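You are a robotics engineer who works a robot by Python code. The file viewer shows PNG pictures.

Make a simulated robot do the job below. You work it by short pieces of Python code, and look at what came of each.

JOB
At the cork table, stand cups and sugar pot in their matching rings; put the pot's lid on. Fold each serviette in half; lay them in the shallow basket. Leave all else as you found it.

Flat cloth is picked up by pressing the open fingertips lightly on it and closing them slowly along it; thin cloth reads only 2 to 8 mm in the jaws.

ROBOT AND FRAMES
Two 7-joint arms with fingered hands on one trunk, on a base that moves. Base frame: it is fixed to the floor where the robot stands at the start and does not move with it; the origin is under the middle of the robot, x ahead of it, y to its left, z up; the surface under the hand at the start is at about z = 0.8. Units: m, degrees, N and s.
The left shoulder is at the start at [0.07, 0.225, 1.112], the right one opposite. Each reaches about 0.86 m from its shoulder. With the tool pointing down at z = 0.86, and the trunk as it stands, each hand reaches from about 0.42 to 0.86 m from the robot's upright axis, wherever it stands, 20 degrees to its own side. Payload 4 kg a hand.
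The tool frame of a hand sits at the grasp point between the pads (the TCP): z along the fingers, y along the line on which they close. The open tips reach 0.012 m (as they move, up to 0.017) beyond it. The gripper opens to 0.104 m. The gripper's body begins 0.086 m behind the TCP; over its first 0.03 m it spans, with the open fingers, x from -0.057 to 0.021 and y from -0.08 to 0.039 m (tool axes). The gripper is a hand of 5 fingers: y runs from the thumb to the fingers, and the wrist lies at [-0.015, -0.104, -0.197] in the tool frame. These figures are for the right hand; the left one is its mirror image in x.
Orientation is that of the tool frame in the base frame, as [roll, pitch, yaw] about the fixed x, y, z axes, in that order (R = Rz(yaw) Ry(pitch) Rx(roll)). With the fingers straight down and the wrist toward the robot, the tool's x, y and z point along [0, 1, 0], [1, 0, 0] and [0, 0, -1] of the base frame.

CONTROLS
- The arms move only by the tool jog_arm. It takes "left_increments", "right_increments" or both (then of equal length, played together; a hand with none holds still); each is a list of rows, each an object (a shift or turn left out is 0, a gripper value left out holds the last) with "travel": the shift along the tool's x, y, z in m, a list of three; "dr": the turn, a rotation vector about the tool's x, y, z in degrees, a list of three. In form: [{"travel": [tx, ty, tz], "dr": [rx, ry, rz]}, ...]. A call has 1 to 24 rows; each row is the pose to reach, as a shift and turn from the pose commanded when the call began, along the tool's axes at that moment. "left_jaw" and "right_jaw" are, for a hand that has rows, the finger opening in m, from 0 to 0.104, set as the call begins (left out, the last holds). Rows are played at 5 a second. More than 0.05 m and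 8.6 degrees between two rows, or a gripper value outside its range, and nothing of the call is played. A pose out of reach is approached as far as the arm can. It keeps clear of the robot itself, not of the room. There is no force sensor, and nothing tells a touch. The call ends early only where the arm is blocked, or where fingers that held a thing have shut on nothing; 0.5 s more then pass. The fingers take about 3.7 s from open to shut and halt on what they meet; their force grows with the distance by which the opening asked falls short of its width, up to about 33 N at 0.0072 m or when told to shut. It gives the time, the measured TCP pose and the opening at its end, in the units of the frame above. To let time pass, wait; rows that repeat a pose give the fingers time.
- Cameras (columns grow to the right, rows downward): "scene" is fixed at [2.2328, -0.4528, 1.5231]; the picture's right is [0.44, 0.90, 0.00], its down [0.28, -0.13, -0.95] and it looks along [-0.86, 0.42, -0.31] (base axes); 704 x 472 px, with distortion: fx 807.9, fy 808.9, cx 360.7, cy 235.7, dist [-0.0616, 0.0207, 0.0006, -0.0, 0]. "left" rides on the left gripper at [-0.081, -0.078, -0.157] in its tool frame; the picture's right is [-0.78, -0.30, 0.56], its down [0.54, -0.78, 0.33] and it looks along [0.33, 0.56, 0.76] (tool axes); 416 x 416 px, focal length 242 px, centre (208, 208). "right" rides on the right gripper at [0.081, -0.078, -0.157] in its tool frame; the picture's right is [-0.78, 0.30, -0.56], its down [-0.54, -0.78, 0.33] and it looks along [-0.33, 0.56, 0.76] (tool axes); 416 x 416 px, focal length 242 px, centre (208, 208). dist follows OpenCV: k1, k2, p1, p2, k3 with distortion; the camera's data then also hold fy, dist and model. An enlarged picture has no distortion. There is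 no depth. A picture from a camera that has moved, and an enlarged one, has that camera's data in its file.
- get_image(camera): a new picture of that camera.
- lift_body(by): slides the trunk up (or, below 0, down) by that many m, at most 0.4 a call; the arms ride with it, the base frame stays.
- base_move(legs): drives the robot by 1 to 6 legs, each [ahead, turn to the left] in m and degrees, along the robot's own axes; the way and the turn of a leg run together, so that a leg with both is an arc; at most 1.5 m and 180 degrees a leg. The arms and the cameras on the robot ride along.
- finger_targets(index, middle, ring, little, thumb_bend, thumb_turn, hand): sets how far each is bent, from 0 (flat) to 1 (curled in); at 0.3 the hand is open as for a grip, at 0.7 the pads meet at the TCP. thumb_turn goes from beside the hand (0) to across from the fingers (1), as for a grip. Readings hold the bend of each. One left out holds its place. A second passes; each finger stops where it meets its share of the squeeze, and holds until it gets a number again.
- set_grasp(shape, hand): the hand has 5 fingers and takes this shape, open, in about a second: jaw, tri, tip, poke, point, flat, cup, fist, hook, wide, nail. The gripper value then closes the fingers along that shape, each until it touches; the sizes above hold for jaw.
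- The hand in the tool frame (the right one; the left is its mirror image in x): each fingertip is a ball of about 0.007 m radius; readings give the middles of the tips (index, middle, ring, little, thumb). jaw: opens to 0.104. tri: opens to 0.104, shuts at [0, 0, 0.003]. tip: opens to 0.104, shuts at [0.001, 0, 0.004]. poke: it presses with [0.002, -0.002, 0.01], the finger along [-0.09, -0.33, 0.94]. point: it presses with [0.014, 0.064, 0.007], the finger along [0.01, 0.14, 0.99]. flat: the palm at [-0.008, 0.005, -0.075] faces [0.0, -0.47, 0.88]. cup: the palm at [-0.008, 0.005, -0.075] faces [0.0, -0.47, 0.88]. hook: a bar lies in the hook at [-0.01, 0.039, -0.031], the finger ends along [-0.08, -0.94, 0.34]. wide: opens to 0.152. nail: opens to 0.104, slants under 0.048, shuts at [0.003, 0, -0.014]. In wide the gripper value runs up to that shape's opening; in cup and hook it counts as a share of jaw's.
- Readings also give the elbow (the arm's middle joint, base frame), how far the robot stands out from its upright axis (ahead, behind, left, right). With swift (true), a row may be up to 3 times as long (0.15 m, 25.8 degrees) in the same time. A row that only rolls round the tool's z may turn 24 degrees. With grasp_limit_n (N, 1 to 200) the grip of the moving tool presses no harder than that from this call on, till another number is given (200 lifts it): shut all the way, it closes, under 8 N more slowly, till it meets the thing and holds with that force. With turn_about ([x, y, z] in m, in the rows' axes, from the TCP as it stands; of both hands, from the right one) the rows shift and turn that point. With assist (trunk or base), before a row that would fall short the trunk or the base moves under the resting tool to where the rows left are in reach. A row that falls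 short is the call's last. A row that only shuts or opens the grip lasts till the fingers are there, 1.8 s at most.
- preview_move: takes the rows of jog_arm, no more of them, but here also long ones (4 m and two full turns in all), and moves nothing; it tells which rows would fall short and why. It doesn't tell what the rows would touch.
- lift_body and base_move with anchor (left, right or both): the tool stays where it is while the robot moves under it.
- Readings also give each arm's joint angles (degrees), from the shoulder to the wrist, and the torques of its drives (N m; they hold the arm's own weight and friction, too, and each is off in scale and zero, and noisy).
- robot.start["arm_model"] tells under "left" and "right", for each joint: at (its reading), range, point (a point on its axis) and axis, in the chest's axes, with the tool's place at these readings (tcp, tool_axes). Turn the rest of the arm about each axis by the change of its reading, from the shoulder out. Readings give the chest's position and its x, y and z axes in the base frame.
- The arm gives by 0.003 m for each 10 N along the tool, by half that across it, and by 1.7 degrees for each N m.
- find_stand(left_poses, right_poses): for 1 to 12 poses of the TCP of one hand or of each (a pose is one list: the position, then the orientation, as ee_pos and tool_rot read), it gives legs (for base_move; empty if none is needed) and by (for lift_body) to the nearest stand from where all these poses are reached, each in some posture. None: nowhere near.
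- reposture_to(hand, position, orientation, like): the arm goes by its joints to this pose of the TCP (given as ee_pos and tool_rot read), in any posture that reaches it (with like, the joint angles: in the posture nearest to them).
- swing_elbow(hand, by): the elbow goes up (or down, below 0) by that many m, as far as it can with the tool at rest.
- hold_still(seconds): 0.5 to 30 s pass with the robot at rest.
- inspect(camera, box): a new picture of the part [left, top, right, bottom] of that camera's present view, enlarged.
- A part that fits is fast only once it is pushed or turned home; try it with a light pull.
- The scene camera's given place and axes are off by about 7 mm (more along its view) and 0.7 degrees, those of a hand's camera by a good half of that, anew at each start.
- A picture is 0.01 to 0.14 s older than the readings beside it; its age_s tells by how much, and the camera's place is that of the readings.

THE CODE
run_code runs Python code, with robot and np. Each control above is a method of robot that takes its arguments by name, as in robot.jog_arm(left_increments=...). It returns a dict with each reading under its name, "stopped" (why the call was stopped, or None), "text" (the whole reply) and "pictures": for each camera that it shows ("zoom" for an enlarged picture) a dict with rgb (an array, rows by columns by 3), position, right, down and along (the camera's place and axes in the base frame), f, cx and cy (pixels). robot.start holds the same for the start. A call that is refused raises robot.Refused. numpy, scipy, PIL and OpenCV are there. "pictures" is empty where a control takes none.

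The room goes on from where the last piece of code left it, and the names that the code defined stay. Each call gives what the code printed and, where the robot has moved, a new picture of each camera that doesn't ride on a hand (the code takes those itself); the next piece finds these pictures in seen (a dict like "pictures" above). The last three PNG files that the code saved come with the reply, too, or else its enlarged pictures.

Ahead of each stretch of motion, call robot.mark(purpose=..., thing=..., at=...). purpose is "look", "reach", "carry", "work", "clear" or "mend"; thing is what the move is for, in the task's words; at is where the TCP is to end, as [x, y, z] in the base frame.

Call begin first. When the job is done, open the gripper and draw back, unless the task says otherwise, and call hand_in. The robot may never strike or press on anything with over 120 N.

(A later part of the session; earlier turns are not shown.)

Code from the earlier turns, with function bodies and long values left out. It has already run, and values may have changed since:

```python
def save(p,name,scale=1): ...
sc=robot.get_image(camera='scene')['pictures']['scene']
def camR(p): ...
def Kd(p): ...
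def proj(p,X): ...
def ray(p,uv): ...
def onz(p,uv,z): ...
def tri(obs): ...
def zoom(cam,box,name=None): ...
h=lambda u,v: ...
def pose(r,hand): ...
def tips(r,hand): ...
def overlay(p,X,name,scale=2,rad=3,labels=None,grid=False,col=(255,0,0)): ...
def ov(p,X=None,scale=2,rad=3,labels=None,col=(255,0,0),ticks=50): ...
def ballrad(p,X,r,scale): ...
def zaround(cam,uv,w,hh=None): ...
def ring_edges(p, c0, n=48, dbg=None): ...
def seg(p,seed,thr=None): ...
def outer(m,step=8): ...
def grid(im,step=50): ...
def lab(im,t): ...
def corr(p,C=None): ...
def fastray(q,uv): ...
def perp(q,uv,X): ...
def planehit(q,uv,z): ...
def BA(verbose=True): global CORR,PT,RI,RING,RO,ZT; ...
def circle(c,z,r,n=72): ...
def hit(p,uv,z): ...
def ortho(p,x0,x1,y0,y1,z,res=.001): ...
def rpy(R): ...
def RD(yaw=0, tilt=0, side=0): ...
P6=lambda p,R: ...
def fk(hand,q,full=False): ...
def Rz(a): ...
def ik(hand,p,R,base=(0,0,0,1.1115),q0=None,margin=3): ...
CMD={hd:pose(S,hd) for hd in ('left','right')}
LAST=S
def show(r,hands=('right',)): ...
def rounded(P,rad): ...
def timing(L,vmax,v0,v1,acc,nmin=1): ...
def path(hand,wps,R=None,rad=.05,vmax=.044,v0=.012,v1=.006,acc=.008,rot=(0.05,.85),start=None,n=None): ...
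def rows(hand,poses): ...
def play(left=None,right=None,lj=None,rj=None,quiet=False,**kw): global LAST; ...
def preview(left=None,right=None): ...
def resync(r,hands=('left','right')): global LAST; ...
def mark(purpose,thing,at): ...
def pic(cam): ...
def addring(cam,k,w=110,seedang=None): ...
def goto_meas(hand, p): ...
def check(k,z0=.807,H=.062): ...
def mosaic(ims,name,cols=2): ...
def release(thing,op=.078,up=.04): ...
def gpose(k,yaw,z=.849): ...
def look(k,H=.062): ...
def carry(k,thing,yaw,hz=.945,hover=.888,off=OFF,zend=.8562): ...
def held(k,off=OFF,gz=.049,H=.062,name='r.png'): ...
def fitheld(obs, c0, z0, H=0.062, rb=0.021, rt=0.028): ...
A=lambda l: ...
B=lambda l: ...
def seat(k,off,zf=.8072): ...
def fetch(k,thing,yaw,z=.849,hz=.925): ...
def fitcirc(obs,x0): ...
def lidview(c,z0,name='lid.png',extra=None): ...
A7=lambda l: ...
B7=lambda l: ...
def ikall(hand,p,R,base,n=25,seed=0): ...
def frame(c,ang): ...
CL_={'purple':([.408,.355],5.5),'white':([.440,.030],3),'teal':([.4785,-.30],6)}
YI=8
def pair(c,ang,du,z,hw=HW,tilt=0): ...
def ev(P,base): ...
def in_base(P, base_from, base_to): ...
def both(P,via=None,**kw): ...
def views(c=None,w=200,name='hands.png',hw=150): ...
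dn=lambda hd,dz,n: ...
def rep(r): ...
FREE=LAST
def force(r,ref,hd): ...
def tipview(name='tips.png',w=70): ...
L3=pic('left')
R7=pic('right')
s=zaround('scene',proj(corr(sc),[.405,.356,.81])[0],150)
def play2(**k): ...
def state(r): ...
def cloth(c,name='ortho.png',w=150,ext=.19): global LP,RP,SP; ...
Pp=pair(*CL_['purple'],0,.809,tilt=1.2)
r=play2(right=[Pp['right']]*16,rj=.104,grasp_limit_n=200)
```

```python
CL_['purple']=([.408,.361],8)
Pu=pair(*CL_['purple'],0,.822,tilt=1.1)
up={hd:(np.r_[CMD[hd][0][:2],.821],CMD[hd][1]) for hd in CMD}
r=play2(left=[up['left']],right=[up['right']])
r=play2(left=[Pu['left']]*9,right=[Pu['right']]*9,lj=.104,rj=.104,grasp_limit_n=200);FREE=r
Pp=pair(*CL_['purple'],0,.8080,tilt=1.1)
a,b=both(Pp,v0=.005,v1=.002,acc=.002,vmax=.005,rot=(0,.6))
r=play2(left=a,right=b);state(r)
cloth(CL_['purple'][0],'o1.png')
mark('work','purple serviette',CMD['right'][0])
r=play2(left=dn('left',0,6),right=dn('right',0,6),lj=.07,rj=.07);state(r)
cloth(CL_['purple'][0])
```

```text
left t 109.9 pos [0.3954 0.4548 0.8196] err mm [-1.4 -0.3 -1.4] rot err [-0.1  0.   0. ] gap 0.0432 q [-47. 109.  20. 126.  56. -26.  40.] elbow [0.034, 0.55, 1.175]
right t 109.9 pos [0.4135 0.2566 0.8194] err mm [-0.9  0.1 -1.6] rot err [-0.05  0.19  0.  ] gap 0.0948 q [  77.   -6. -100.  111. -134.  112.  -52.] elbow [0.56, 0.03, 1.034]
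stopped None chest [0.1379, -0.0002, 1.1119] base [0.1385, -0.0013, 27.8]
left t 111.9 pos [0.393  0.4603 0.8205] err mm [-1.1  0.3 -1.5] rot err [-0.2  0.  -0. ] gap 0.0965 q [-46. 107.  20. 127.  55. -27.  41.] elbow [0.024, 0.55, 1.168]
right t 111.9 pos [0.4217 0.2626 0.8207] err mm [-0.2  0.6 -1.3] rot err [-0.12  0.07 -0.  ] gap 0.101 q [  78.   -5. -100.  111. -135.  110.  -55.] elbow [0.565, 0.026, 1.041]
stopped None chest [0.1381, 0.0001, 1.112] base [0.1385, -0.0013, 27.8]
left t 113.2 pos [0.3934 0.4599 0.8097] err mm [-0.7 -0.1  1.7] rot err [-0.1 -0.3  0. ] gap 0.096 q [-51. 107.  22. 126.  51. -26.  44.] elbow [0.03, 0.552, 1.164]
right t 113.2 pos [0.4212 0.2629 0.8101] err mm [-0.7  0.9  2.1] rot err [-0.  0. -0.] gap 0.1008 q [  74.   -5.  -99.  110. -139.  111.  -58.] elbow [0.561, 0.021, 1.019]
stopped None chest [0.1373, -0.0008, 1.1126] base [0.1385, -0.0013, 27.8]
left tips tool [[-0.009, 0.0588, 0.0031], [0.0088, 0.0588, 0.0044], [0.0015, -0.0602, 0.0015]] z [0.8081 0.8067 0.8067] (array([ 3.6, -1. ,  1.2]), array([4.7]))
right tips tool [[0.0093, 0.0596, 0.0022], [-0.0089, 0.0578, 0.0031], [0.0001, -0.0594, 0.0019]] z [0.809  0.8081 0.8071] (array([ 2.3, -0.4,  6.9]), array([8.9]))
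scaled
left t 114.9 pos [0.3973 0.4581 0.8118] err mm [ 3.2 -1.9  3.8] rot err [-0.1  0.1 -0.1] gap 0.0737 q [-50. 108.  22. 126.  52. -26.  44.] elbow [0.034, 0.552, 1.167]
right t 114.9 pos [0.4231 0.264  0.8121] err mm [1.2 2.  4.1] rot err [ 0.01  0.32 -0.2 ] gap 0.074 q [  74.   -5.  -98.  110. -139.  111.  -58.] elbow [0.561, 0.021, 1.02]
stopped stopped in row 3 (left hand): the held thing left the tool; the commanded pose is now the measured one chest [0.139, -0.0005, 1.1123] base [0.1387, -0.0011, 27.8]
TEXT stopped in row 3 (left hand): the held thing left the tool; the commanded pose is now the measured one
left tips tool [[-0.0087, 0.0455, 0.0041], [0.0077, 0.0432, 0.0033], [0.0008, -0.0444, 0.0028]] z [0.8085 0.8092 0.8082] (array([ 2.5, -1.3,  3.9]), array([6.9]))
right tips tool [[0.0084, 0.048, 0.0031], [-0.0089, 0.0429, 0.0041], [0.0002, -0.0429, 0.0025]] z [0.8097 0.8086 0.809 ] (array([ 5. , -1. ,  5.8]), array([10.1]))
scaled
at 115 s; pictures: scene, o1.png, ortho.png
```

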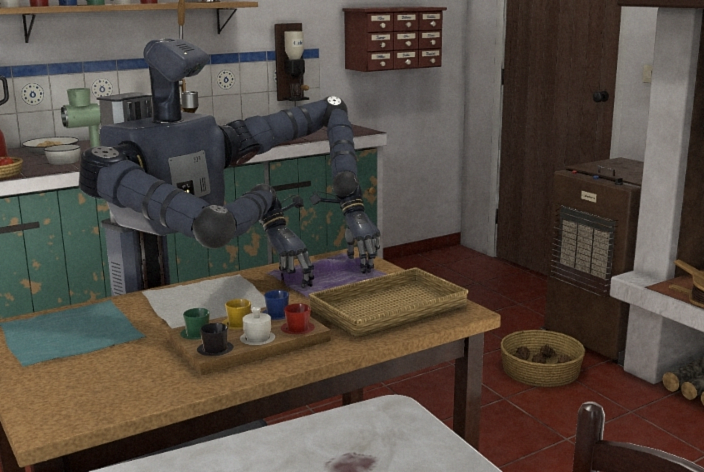

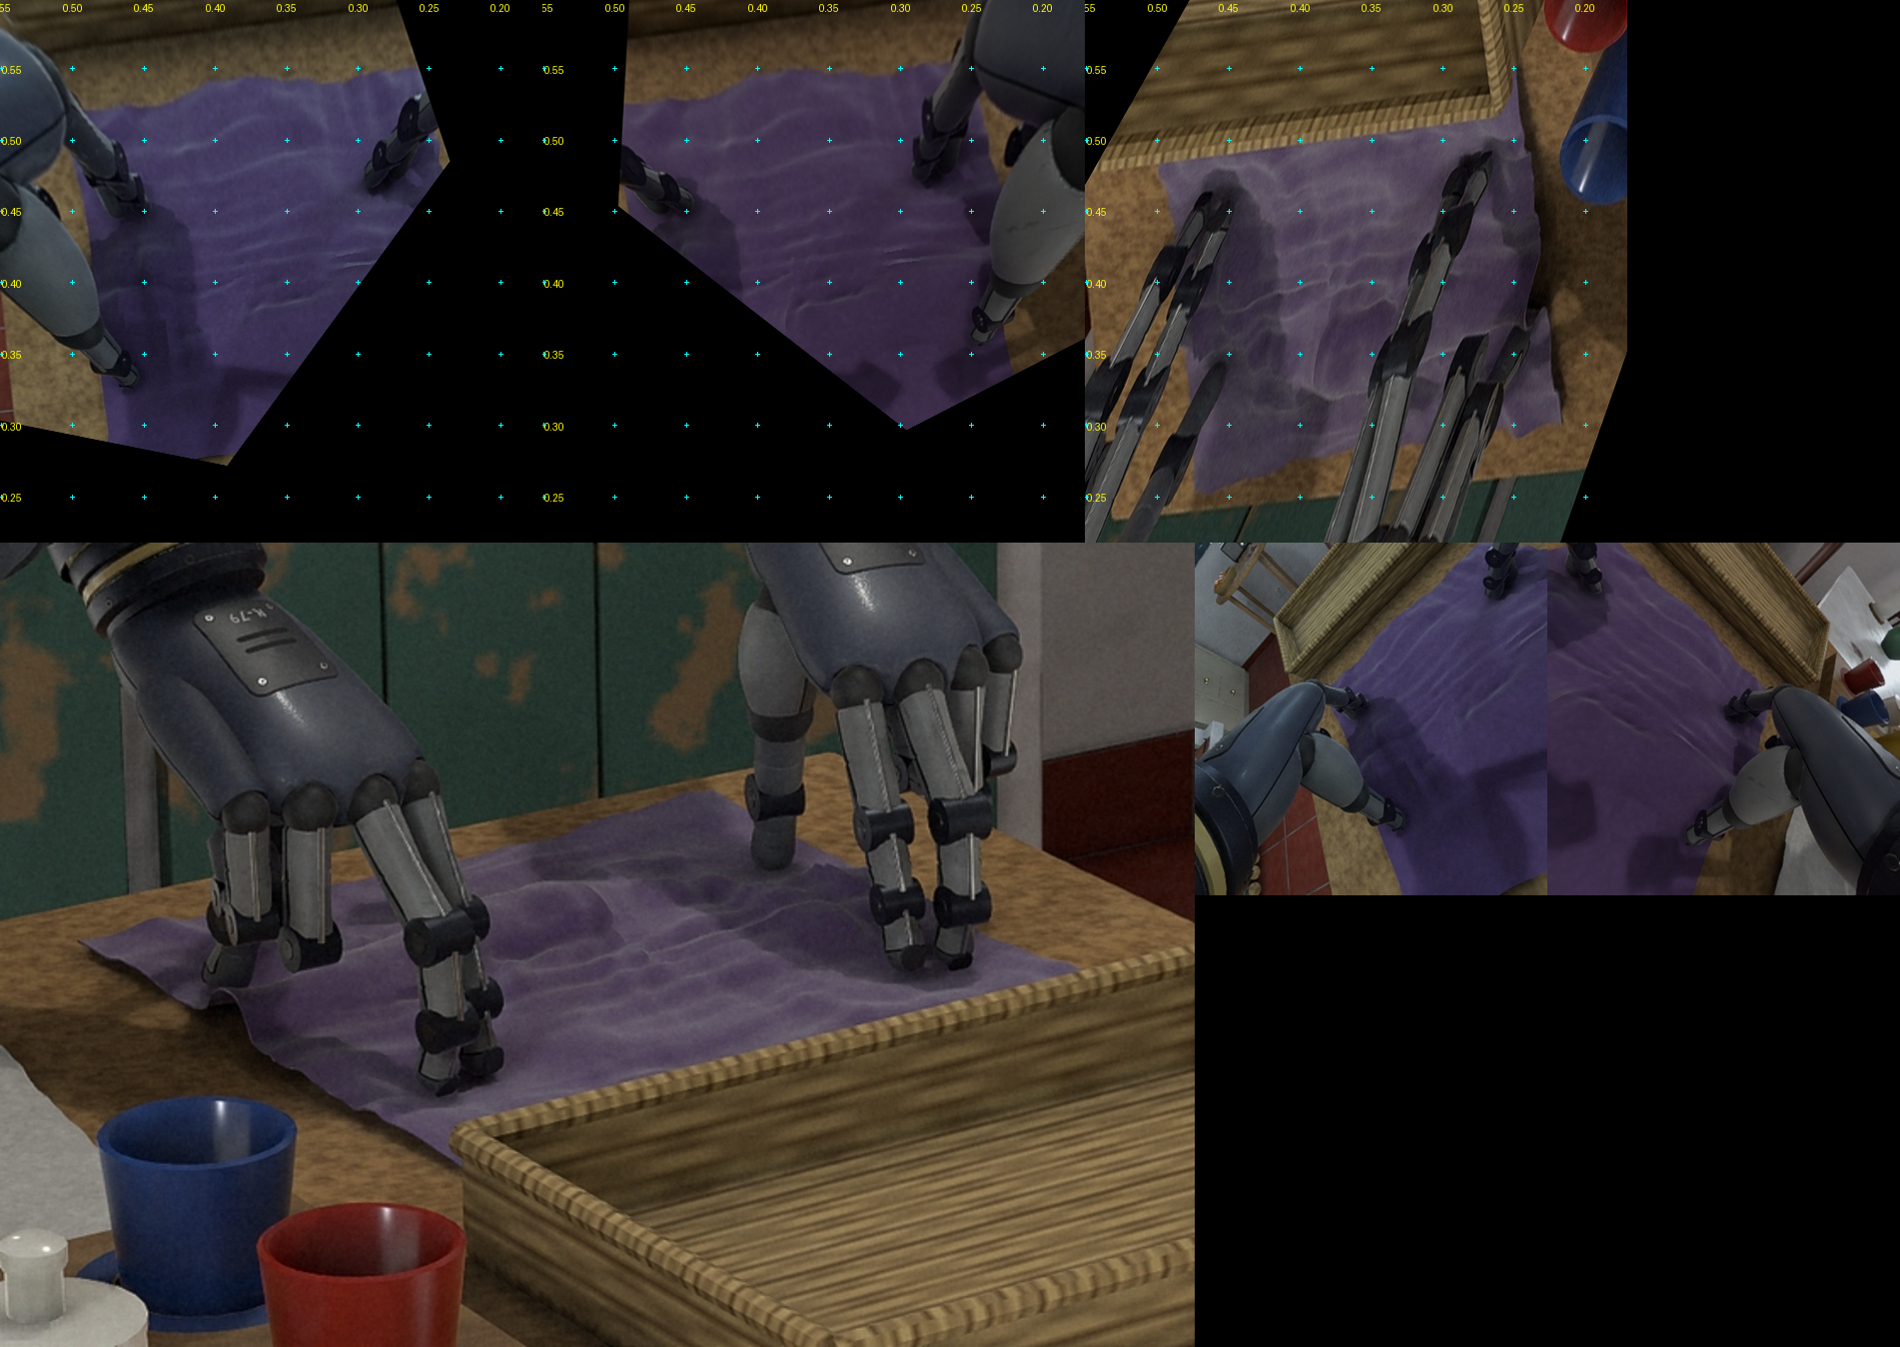

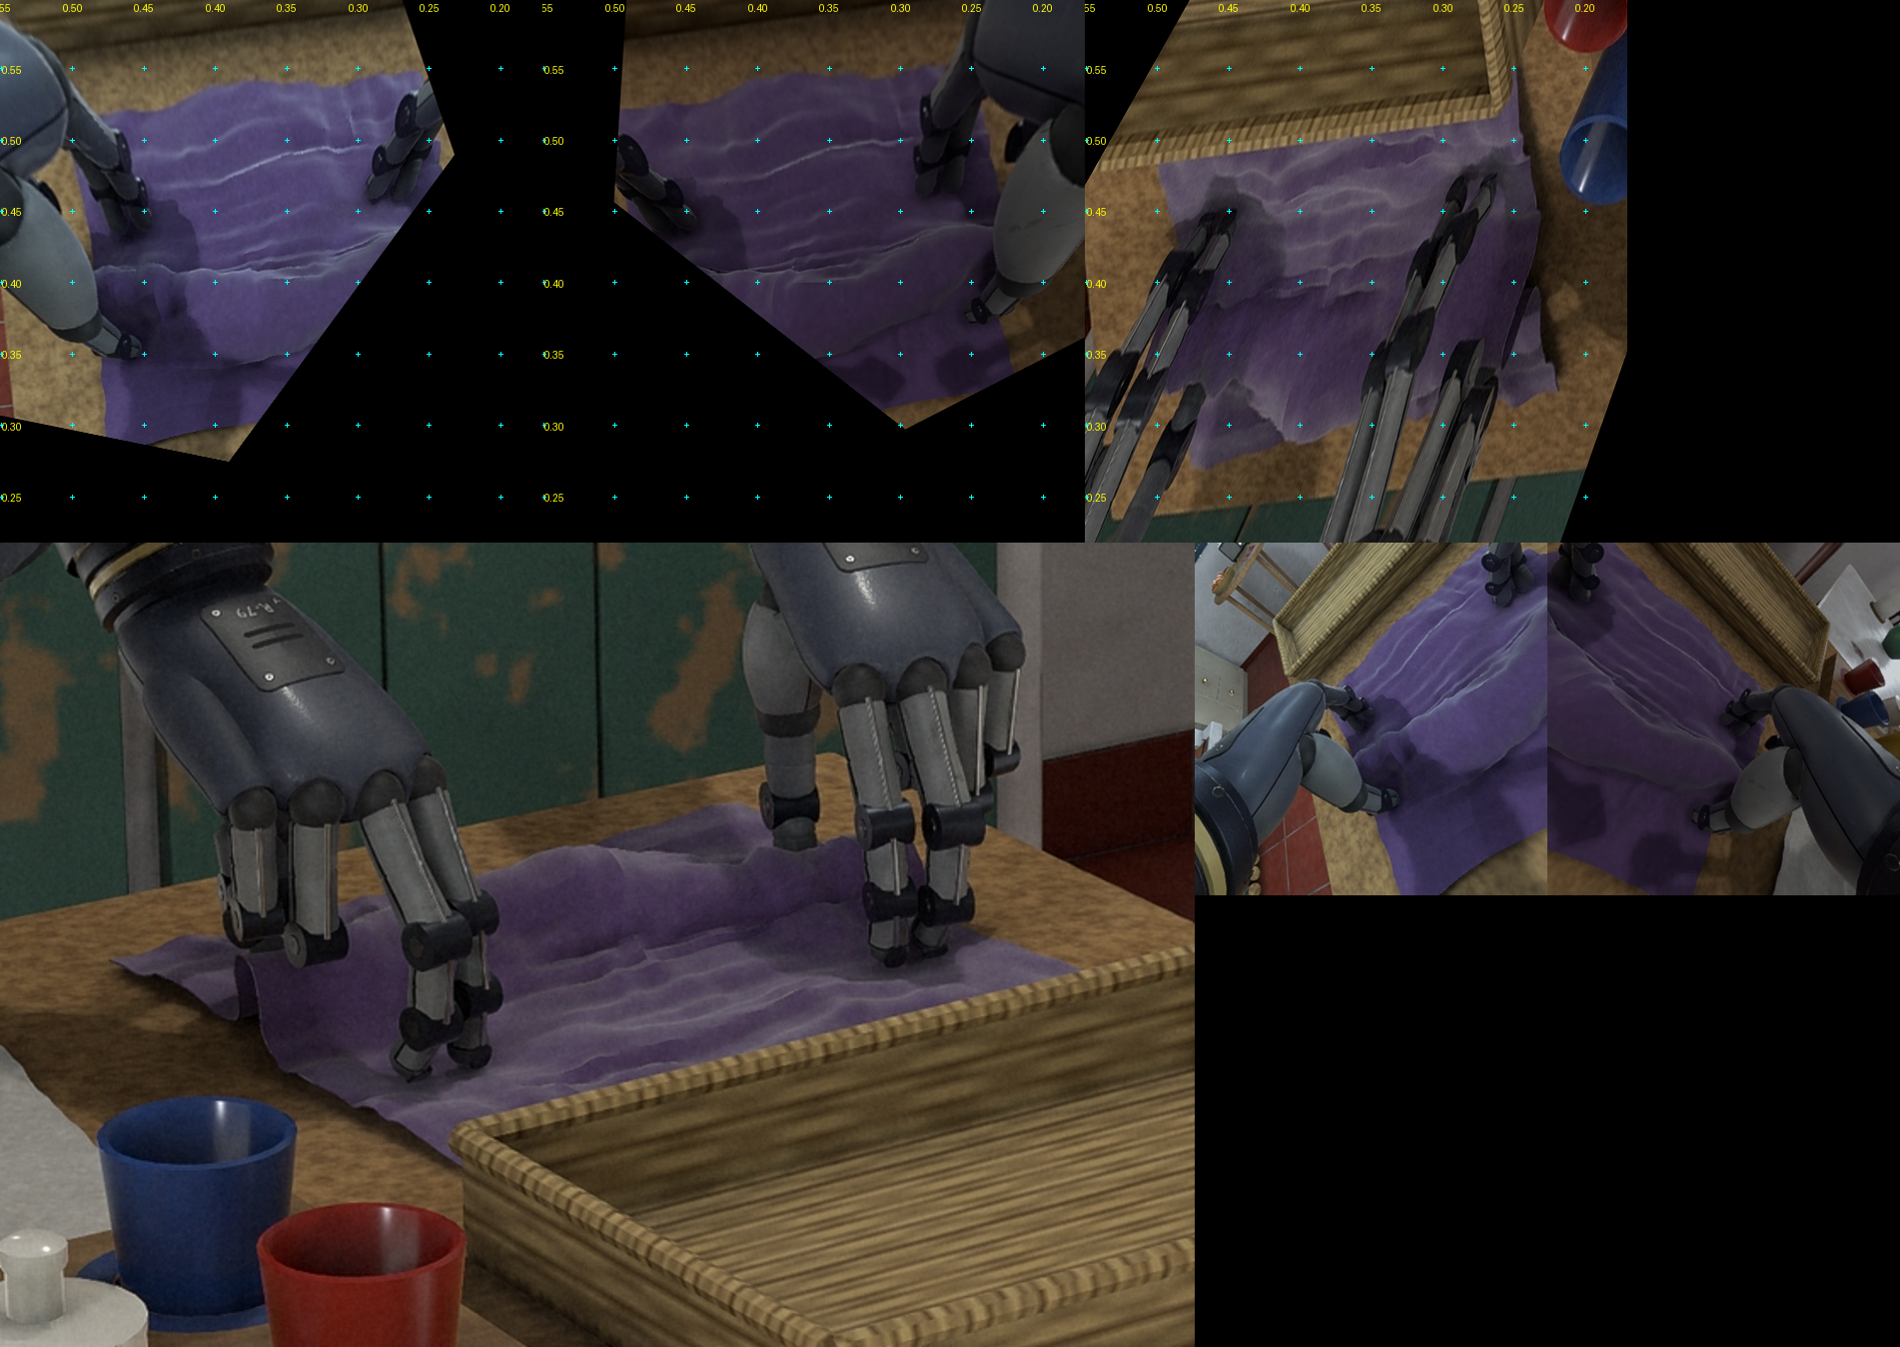

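```python
ANG=8
def Rh(hd,tilt,ang=None): 
    ang=ANG if ang is None else ang
    return RD(ang+(YI if hd=='right' else -YI),tilt)
def fwd(hd): return Rh(hd,0)[:,1]
seq={};J={}
for hd,dd in (('left',.014),('right',.019)):
    p=CMD[hd][0].copy();f=fwd(hd);J[hd]=.071+dd
    q=lambda s,z,t:(np.r_[(p+f*s)[:2],z],Rh(hd,t))
    seq[hd]=[q(dd*.1,.8128,4.5),q(dd*.3,.813,4.5),q(dd*.5,.813,4.5),q(dd*.5,.813,4.5),q(dd*.5,.811,3),q(dd*.5,.8085,1.1)]
r=play2(left=seq['left'],right=seq['right'],lj=J['left'],rj=J['right']);state(r)
cloth(CL_['purple'][0])
for hd in ('left','right'): print(tips(r,hd)[[0,1,4]])
```

```text
left t 116.9 pos [0.3999 0.4582 0.8107] err mm [-4.4  0.1  2.2] rot err [ 0.1 -0.2 -0.2] gap 0.085 q [-52. 109.  23. 125.  50. -26.  46.] elbow [0.042, 0.553, 1.169]
right t 116.9 pos [0.4263 0.2657 0.8107] err mm [-5.9 -0.9  2.2] rot err [0.26 0.18 0.5 ] gap 0.09 q [  75.   -4.  -99.  109. -139.  109.  -59.] elbow [0.564, 0.018, 1.023]
stopped None chest [0.1359, -0.0015, 1.1125] base [0.1385, -0.0013, 27.9]
left tips tool [[-0.0083, 0.0492, 0.0038], [0.009, 0.0499, 0.0045], [-0.0001, -0.0529, 0.0022]] z [0.808  0.8073 0.8073] (array([-2.4,  1.1,  6.9]), array([4.3]))
right tips tool [[0.0089, 0.052, 0.0042], [-0.0079, 0.0532, 0.0031], [-0.0002, -0.0553, 0.0042]] z [0.8075 0.8085 0.8055] (array([-1.9,  0.8,  9.5]), array([8.]))
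scaled
[[0.4491 0.4497 0.808 ]
 [0.4499 0.467  0.8073]
 [0.3471 0.4583 0.8073]]
[[0.4737 0.289  0.8075]
 [0.4796 0.2733 0.8085]
 [0.3734 0.2499 0.8055]]
at 117 s; pictures: scene, ortho.png
```

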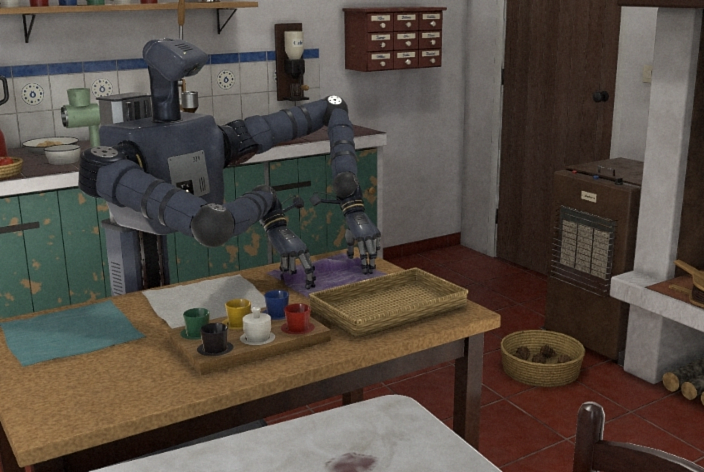

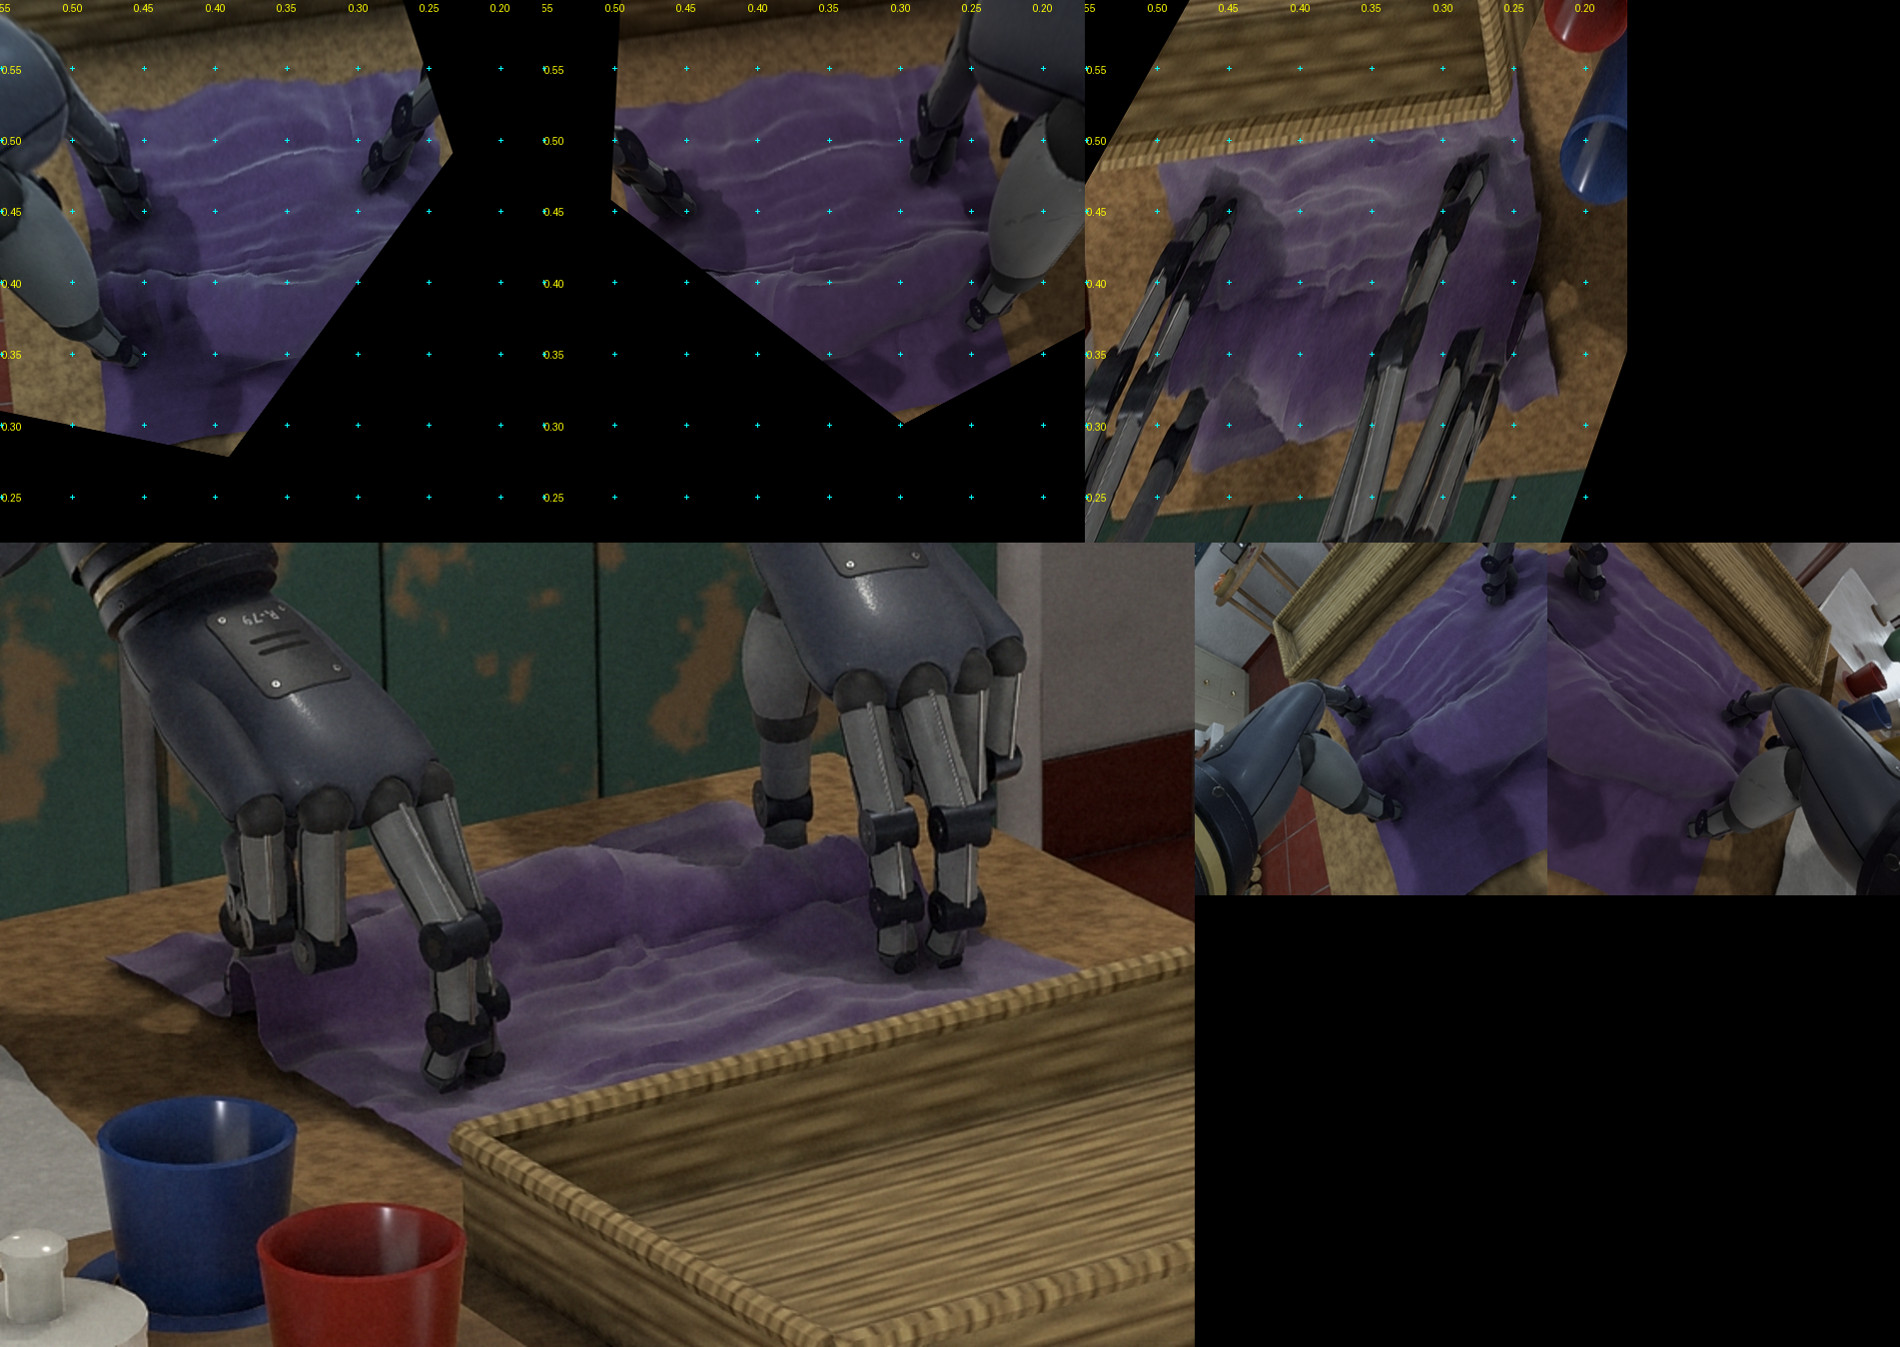

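```python
mark('mend','purple serviette',CMD['right'][0])
u8=Rz(8)@[1,0,0]
seq={}
for hd,dd in (('left',.027),('right',.034)):
    p=CMD[hd][0].copy()
    q=lambda s,z,t:(np.r_[(p-u8*s)[:2],z],Rh(hd,t))
    seq[hd]=[q(0,.811,3),q(.003,.8115,4.5)]+[q(s,.8115,4.5) for s in np.linspace(.003,dd,8)[1:]]+[q(dd,.818,4),q(dd-.002,.828,3),q(dd-.012,.838,2)]
r=play2(left=seq['left'],right=seq['right']);state(r)
cloth(CL_['purple'][0])
```

```text
left t 119.8 pos [0.3866 0.4568 0.8355] err mm [-2.8  0.8 -2.5] rot err [-0.5 -0.2  0. ] gap 0.0835 q [-41. 102.  19. 129.  60. -31.  35.] elbow [-0.0, 0.545, 1.154]
right t 119.8 pos [0.4085 0.2625 0.8356] err mm [-1.9 -1.1 -2.4] rot err [ 0.  -0.   0.4] gap 0.089 q [  76.   -7.  -97.  112. -136.  115.  -56.] elbow [0.556, 0.033, 1.033]
stopped None chest [0.1384, 0.0001, 1.1122] base [0.1384, -0.0013, 27.8]
left tips tool [[-0.0083, 0.0492, 0.0038], [0.009, 0.0492, 0.0044], [0.0, -0.0503, 0.0028]] z [0.8337 0.8329 0.8308] (array([-0.4,  0.6,  0.8]), array([0.1]))
right tips tool [[0.0089, 0.052, 0.0042], [-0.0085, 0.0517, 0.0029], [-0.0003, -0.0532, 0.0028]] z [0.8332 0.8345 0.8309] (array([ 0.8,  0.2, -1. ]), array([-0.2]))
scaled
at 120 s; pictures: scene, ortho.png
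```

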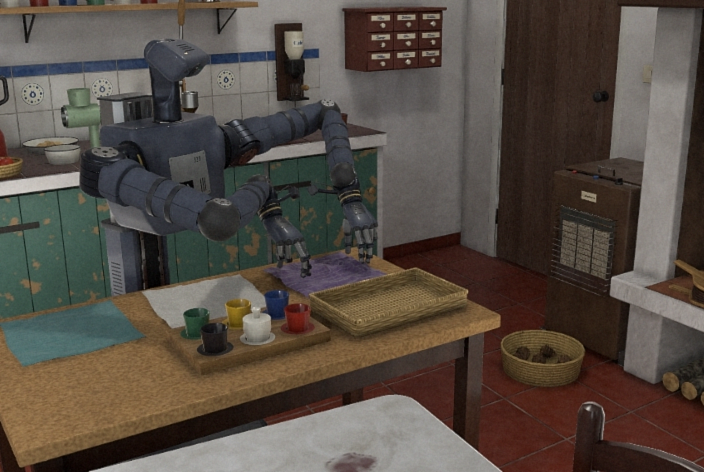

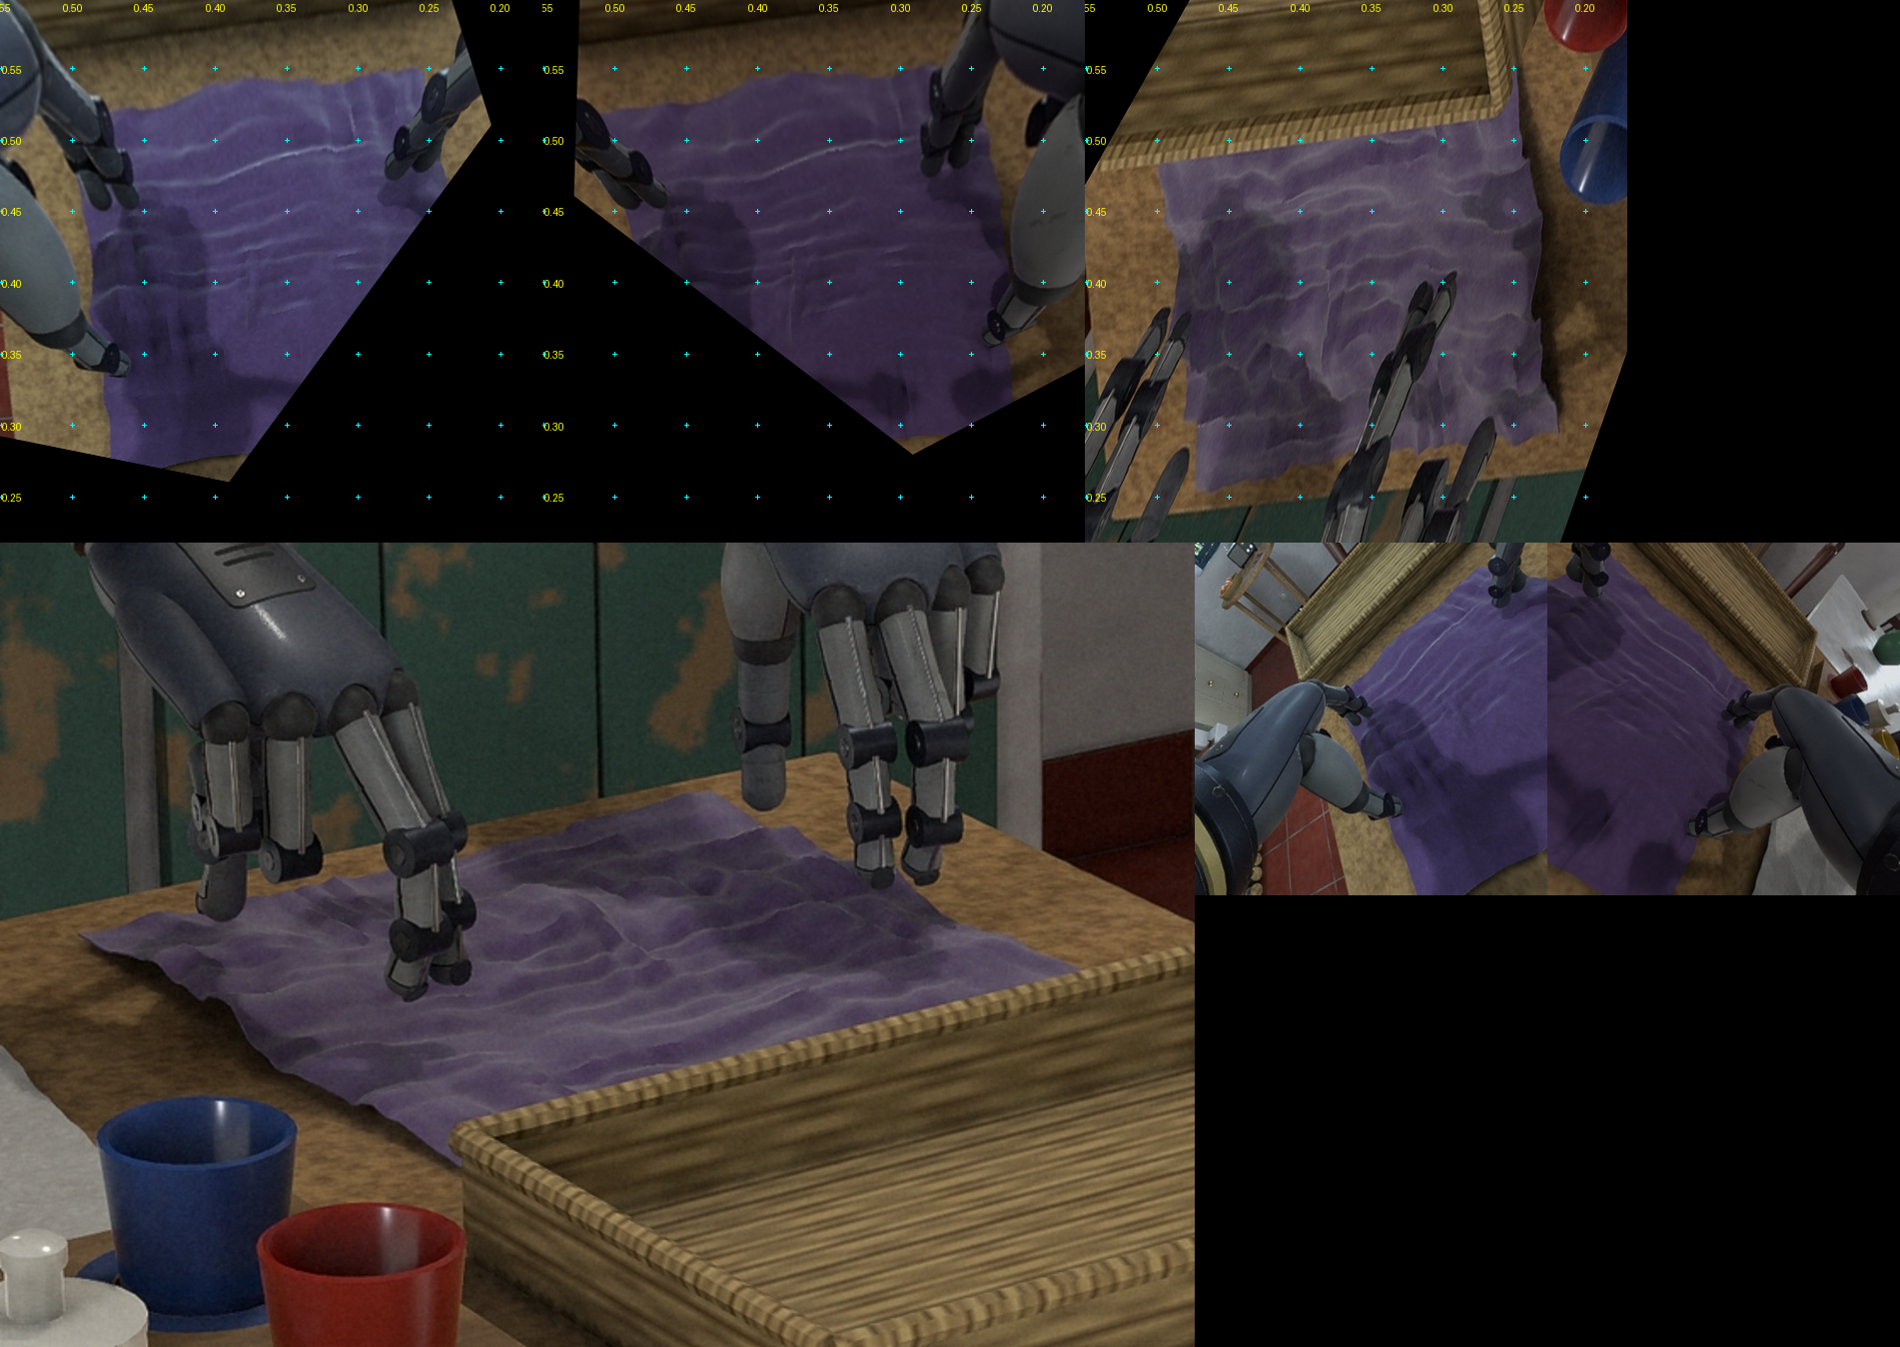

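```python
FREE=LAST
Pp=pair([.4265,.363],8,0,.8083,tilt=1.5);Pv=pair([.4265,.363],8,0,.832,tilt=1.5)
a,b=both(Pp,via=[Pv],rad=.012,v0=.006,v1=.002,acc=.002,vmax=.012,rot=(0,.6))
r=play2(left=a,right=b);state(r)
mark('work','purple serviette',CMD['right'][0])
r=play2(left=dn('left',0,6),right=dn('right',0,6),lj=.055,rj=.055);state(r)
cloth(CL_['purple'][0])
for hd in ('left','right'): print(tips(r,hd)[[0,1,4]])
```

```text
left t 121.9 pos [0.4111 0.4617 0.8111] err mm [-1.5 -0.3  2.8] rot err [ 0.   0.1 -0.3] gap 0.085 q [-52. 112.  23. 123.  50. -24.  48.] elbow [0.056, 0.553, 1.178]
right t 121.9 pos [0.4381 0.2636 0.811 ] err mm [-2.3 -0.4  2.7] rot err [0.09 0.76 0.3 ] gap 0.089 q [  76.   -2.  -99.  110. -138.  108.  -59.] elbow [0.571, 0.012, 1.029]
stopped None chest [0.1375, -0.0013, 1.1122] base [0.1385, -0.0012, 27.8]
left tips tool [[-0.0083, 0.0492, 0.0038], [0.009, 0.0492, 0.0044], [0.0012, -0.0519, 0.003]] z [0.8085 0.8079 0.8068] (array([ 1.3, -1.2,  8.3]), array([10.3]))
right tips tool [[0.0089, 0.052, 0.0042], [-0.0085, 0.0517, 0.0029], [-0.0003, -0.0532, 0.0028]] z [0.8076 0.8088 0.8075] (array([ 0.2, -0.4, 11.4]), array([11.4]))
left t 123.7 pos [0.4137 0.4614 0.8123] err mm [ 1.1 -0.6  4. ] rot err [-0.2 -0.3 -0.2] gap 0.0653 q [-52. 112.  23. 123.  50. -24.  49.] elbow [0.055, 0.553, 1.177]
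right t 123.7 pos [0.4416 0.265  0.8128] err mm [1.2 1.  4.5] rot err [ 0.63 -0.03 -0.  ] gap 0.065 q [  76.   -2.  -99.  110. -138.  108.  -58.] elbow [0.571, 0.012, 1.031]
stopped stopped in row 3 (left hand): the held thing left the tool; the commanded pose is now the measured one chest [0.1381, -0.0005, 1.1118] base [0.1386, -0.0012, 27.8]
TEXT stopped in row 3 (left hand): the held thing left the tool; the commanded pose is now the measured one
left tips tool [[-0.0092, 0.036, 0.0042], [0.0089, 0.035, 0.0035], [-0.0001, -0.0443, 0.0028]] z [0.8093 0.8099 0.8081] (array([ 4.1, -3.4,  2.1]), array([7.9]))
right tips tool [[0.0091, 0.0346, 0.0034], [-0.0086, 0.0357, 0.0034], [-0.0009, -0.0425, 0.0037]] z [0.8105 0.8104 0.8078] (array([ 1.6, -1.3,  5.9]), array([7.]))
scaled
[[0.4498 0.4521 0.8093]
 [0.4488 0.4702 0.8099]
 [0.3695 0.4614 0.8081]]
[[0.4724 0.2833 0.8105]
 [0.4784 0.2666 0.8104]
 [0.4011 0.2525 0.8078]]
at 124 s; pictures: scene, ortho.png
```

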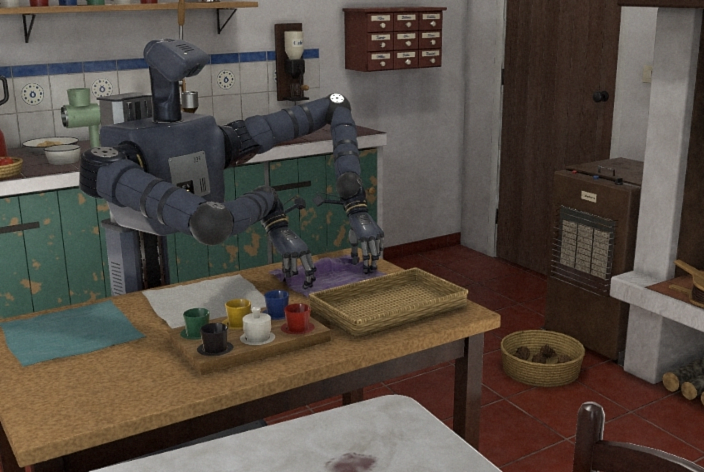

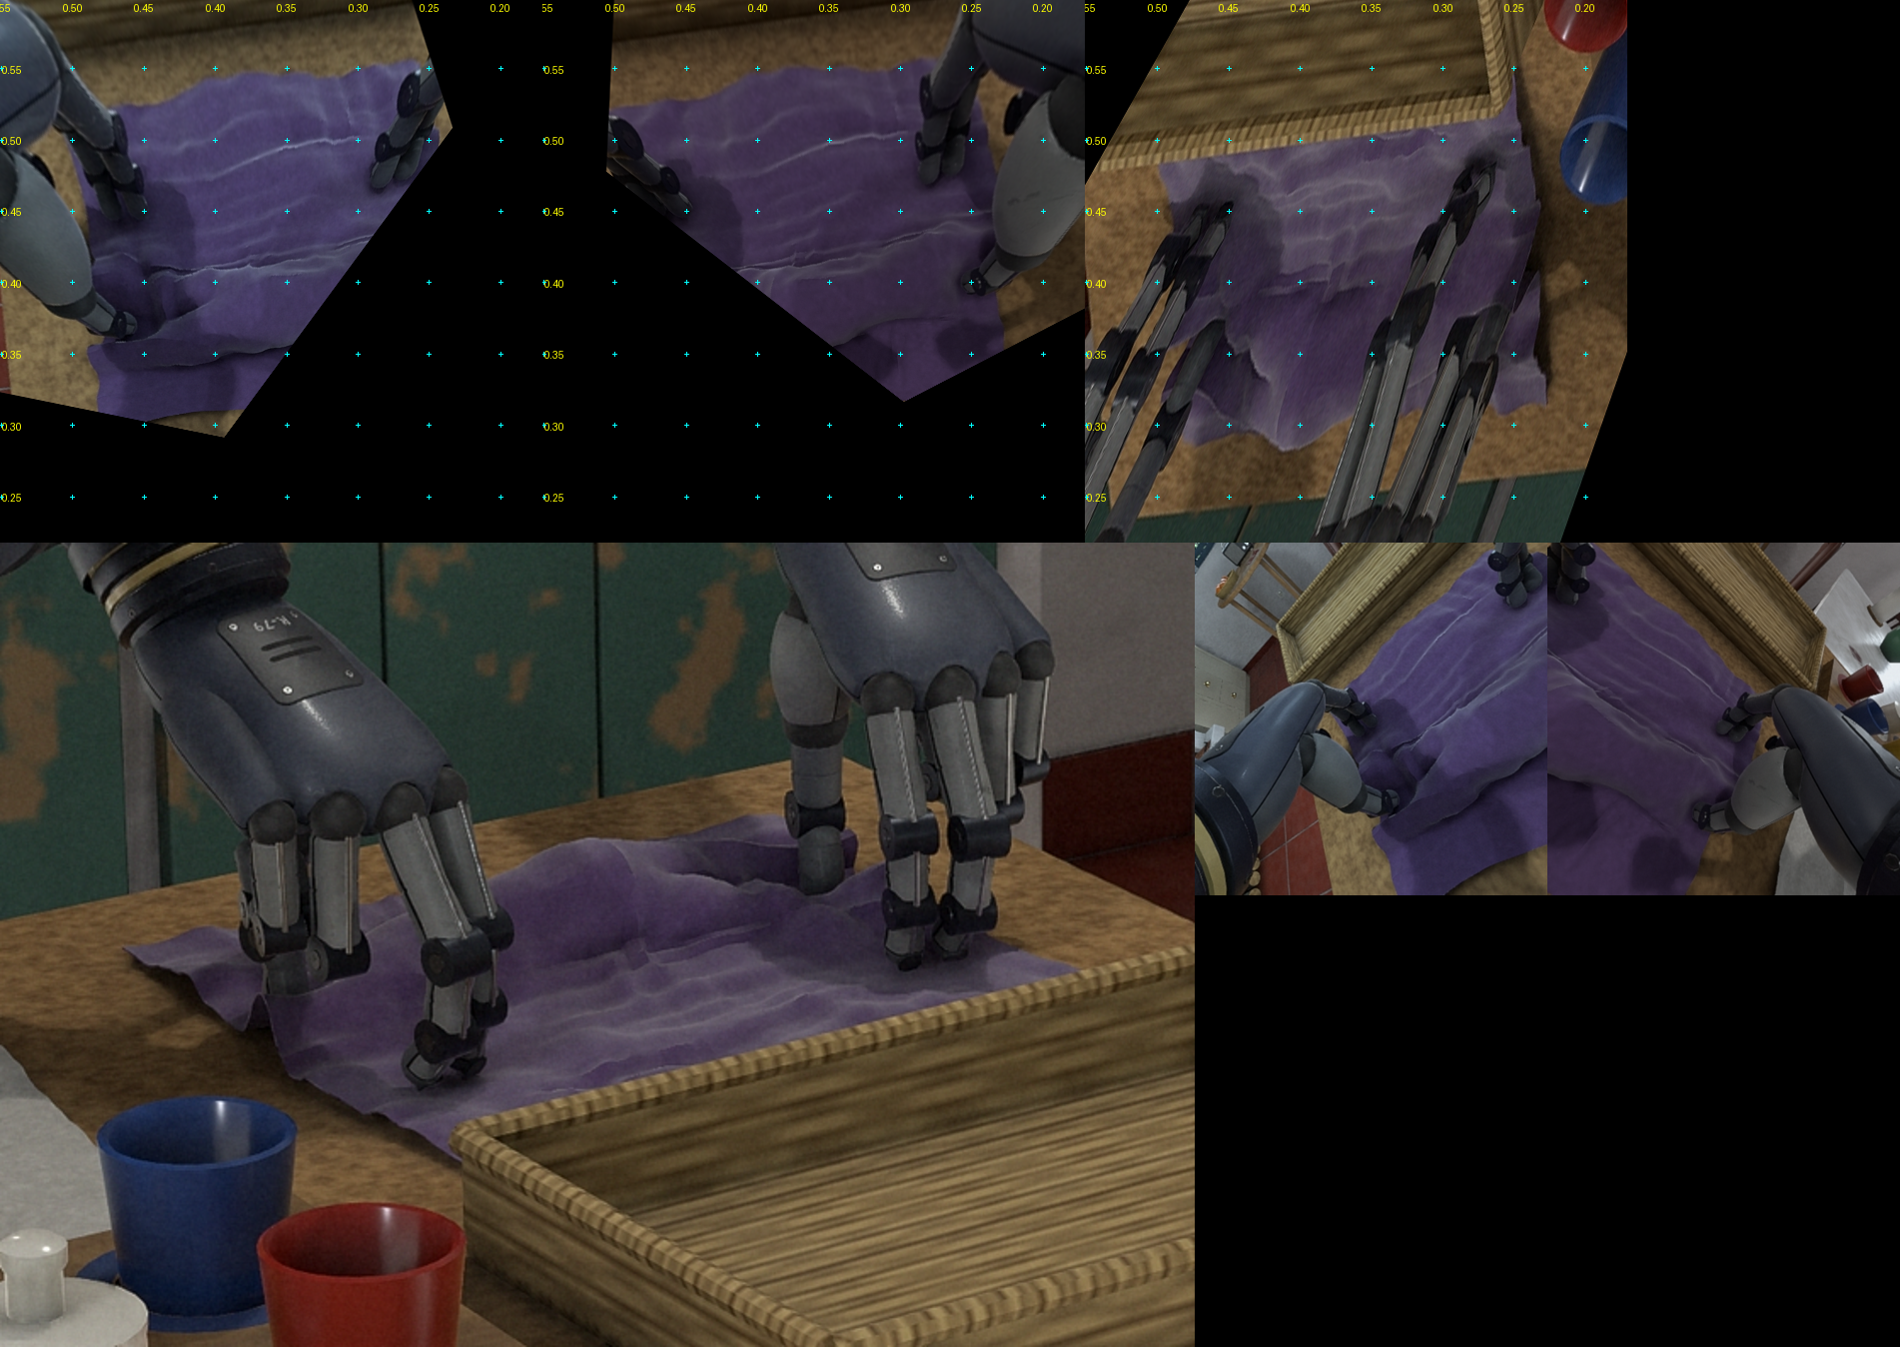

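```python
def stroke(jaw,fx,z=.8103,tilt=1.8,n=4,hands=('left','right')):
    # fx: wanted world place (xy) of the fingertips' middle at the end
    seq={}
    for hd in hands:
        R=Rh(hd,tilt);t=np.r_[(np.r_[fx[hd],0]-R[:,1]*(max(jaw,.006)/2+.007))[:2],z];p=CMD[hd][0].copy();p[2]=z
        seq[hd]=[(p+(t-p)*min(1,(i+1)/(n-1)),R) for i in range(n)]
    r=play2(left=seq.get('left'),right=seq.get('right'),lj=jaw,rj=jaw);state(r)
    for hd in hands: print(tips(r,hd)[[0,1,4],:2].tolist())
    return r
FX={hd:tips(LAST,hd)[:2,:2].mean(0)-.003*fwd(hd)[:2] for hd in ('left','right')}
r=stroke(.035,FX,n=5)
cloth(CL_['purple'][0])
```

```text
left t 126.1 pos [0.4176 0.4603 0.8121] err mm [-4.2 -0.8  1.8] rot err [ 0.2  0.4 -0.1] gap 0.0535 q [-54. 114.  25. 123.  50. -24.  50.] elbow [0.065, 0.554, 1.18]
right t 126.1 pos [0.4473 0.2673 0.8119] err mm [-1.7 -0.1  1.6] rot err [ 0.14 -0.48  0.1 ] gap 0.03 q [  77.   -2. -100.  109. -139.  107.  -59.] elbow [0.572, 0.012, 1.033]
stopped None chest [0.136, -0.0012, 1.1122] base [0.1385, -0.0012, 27.8]
left tips tool [[-0.009, 0.0352, 0.0035], [0.0089, 0.035, 0.0035], [0.0002, -0.0342, 0.0033]] z [0.8094 0.8095 0.808 ] (array([-4.3,  1.4,  5. ]), array([0.9]))
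right tips tool [[0.0094, 0.0255, 0.0039], [-0.0079, 0.0262, 0.0042], [0.0004, -0.0192, 0.003]] z [0.809  0.8088 0.8081] (array([ 4. , -0.2,  7.7]), array([11.4]))
[[0.45285925955466216, 0.4512477136863249], [0.45269056077841857, 0.46914794338860427], [0.38349126144148127, 0.46057396257904765]]
[[0.46932374885604144, 0.28344055447740085], [0.4748048632971218, 0.2670163777237982], [0.42887264870881214, 0.26239754711661417]]
scaled
at 126 s; pictures: scene, ortho.png
```

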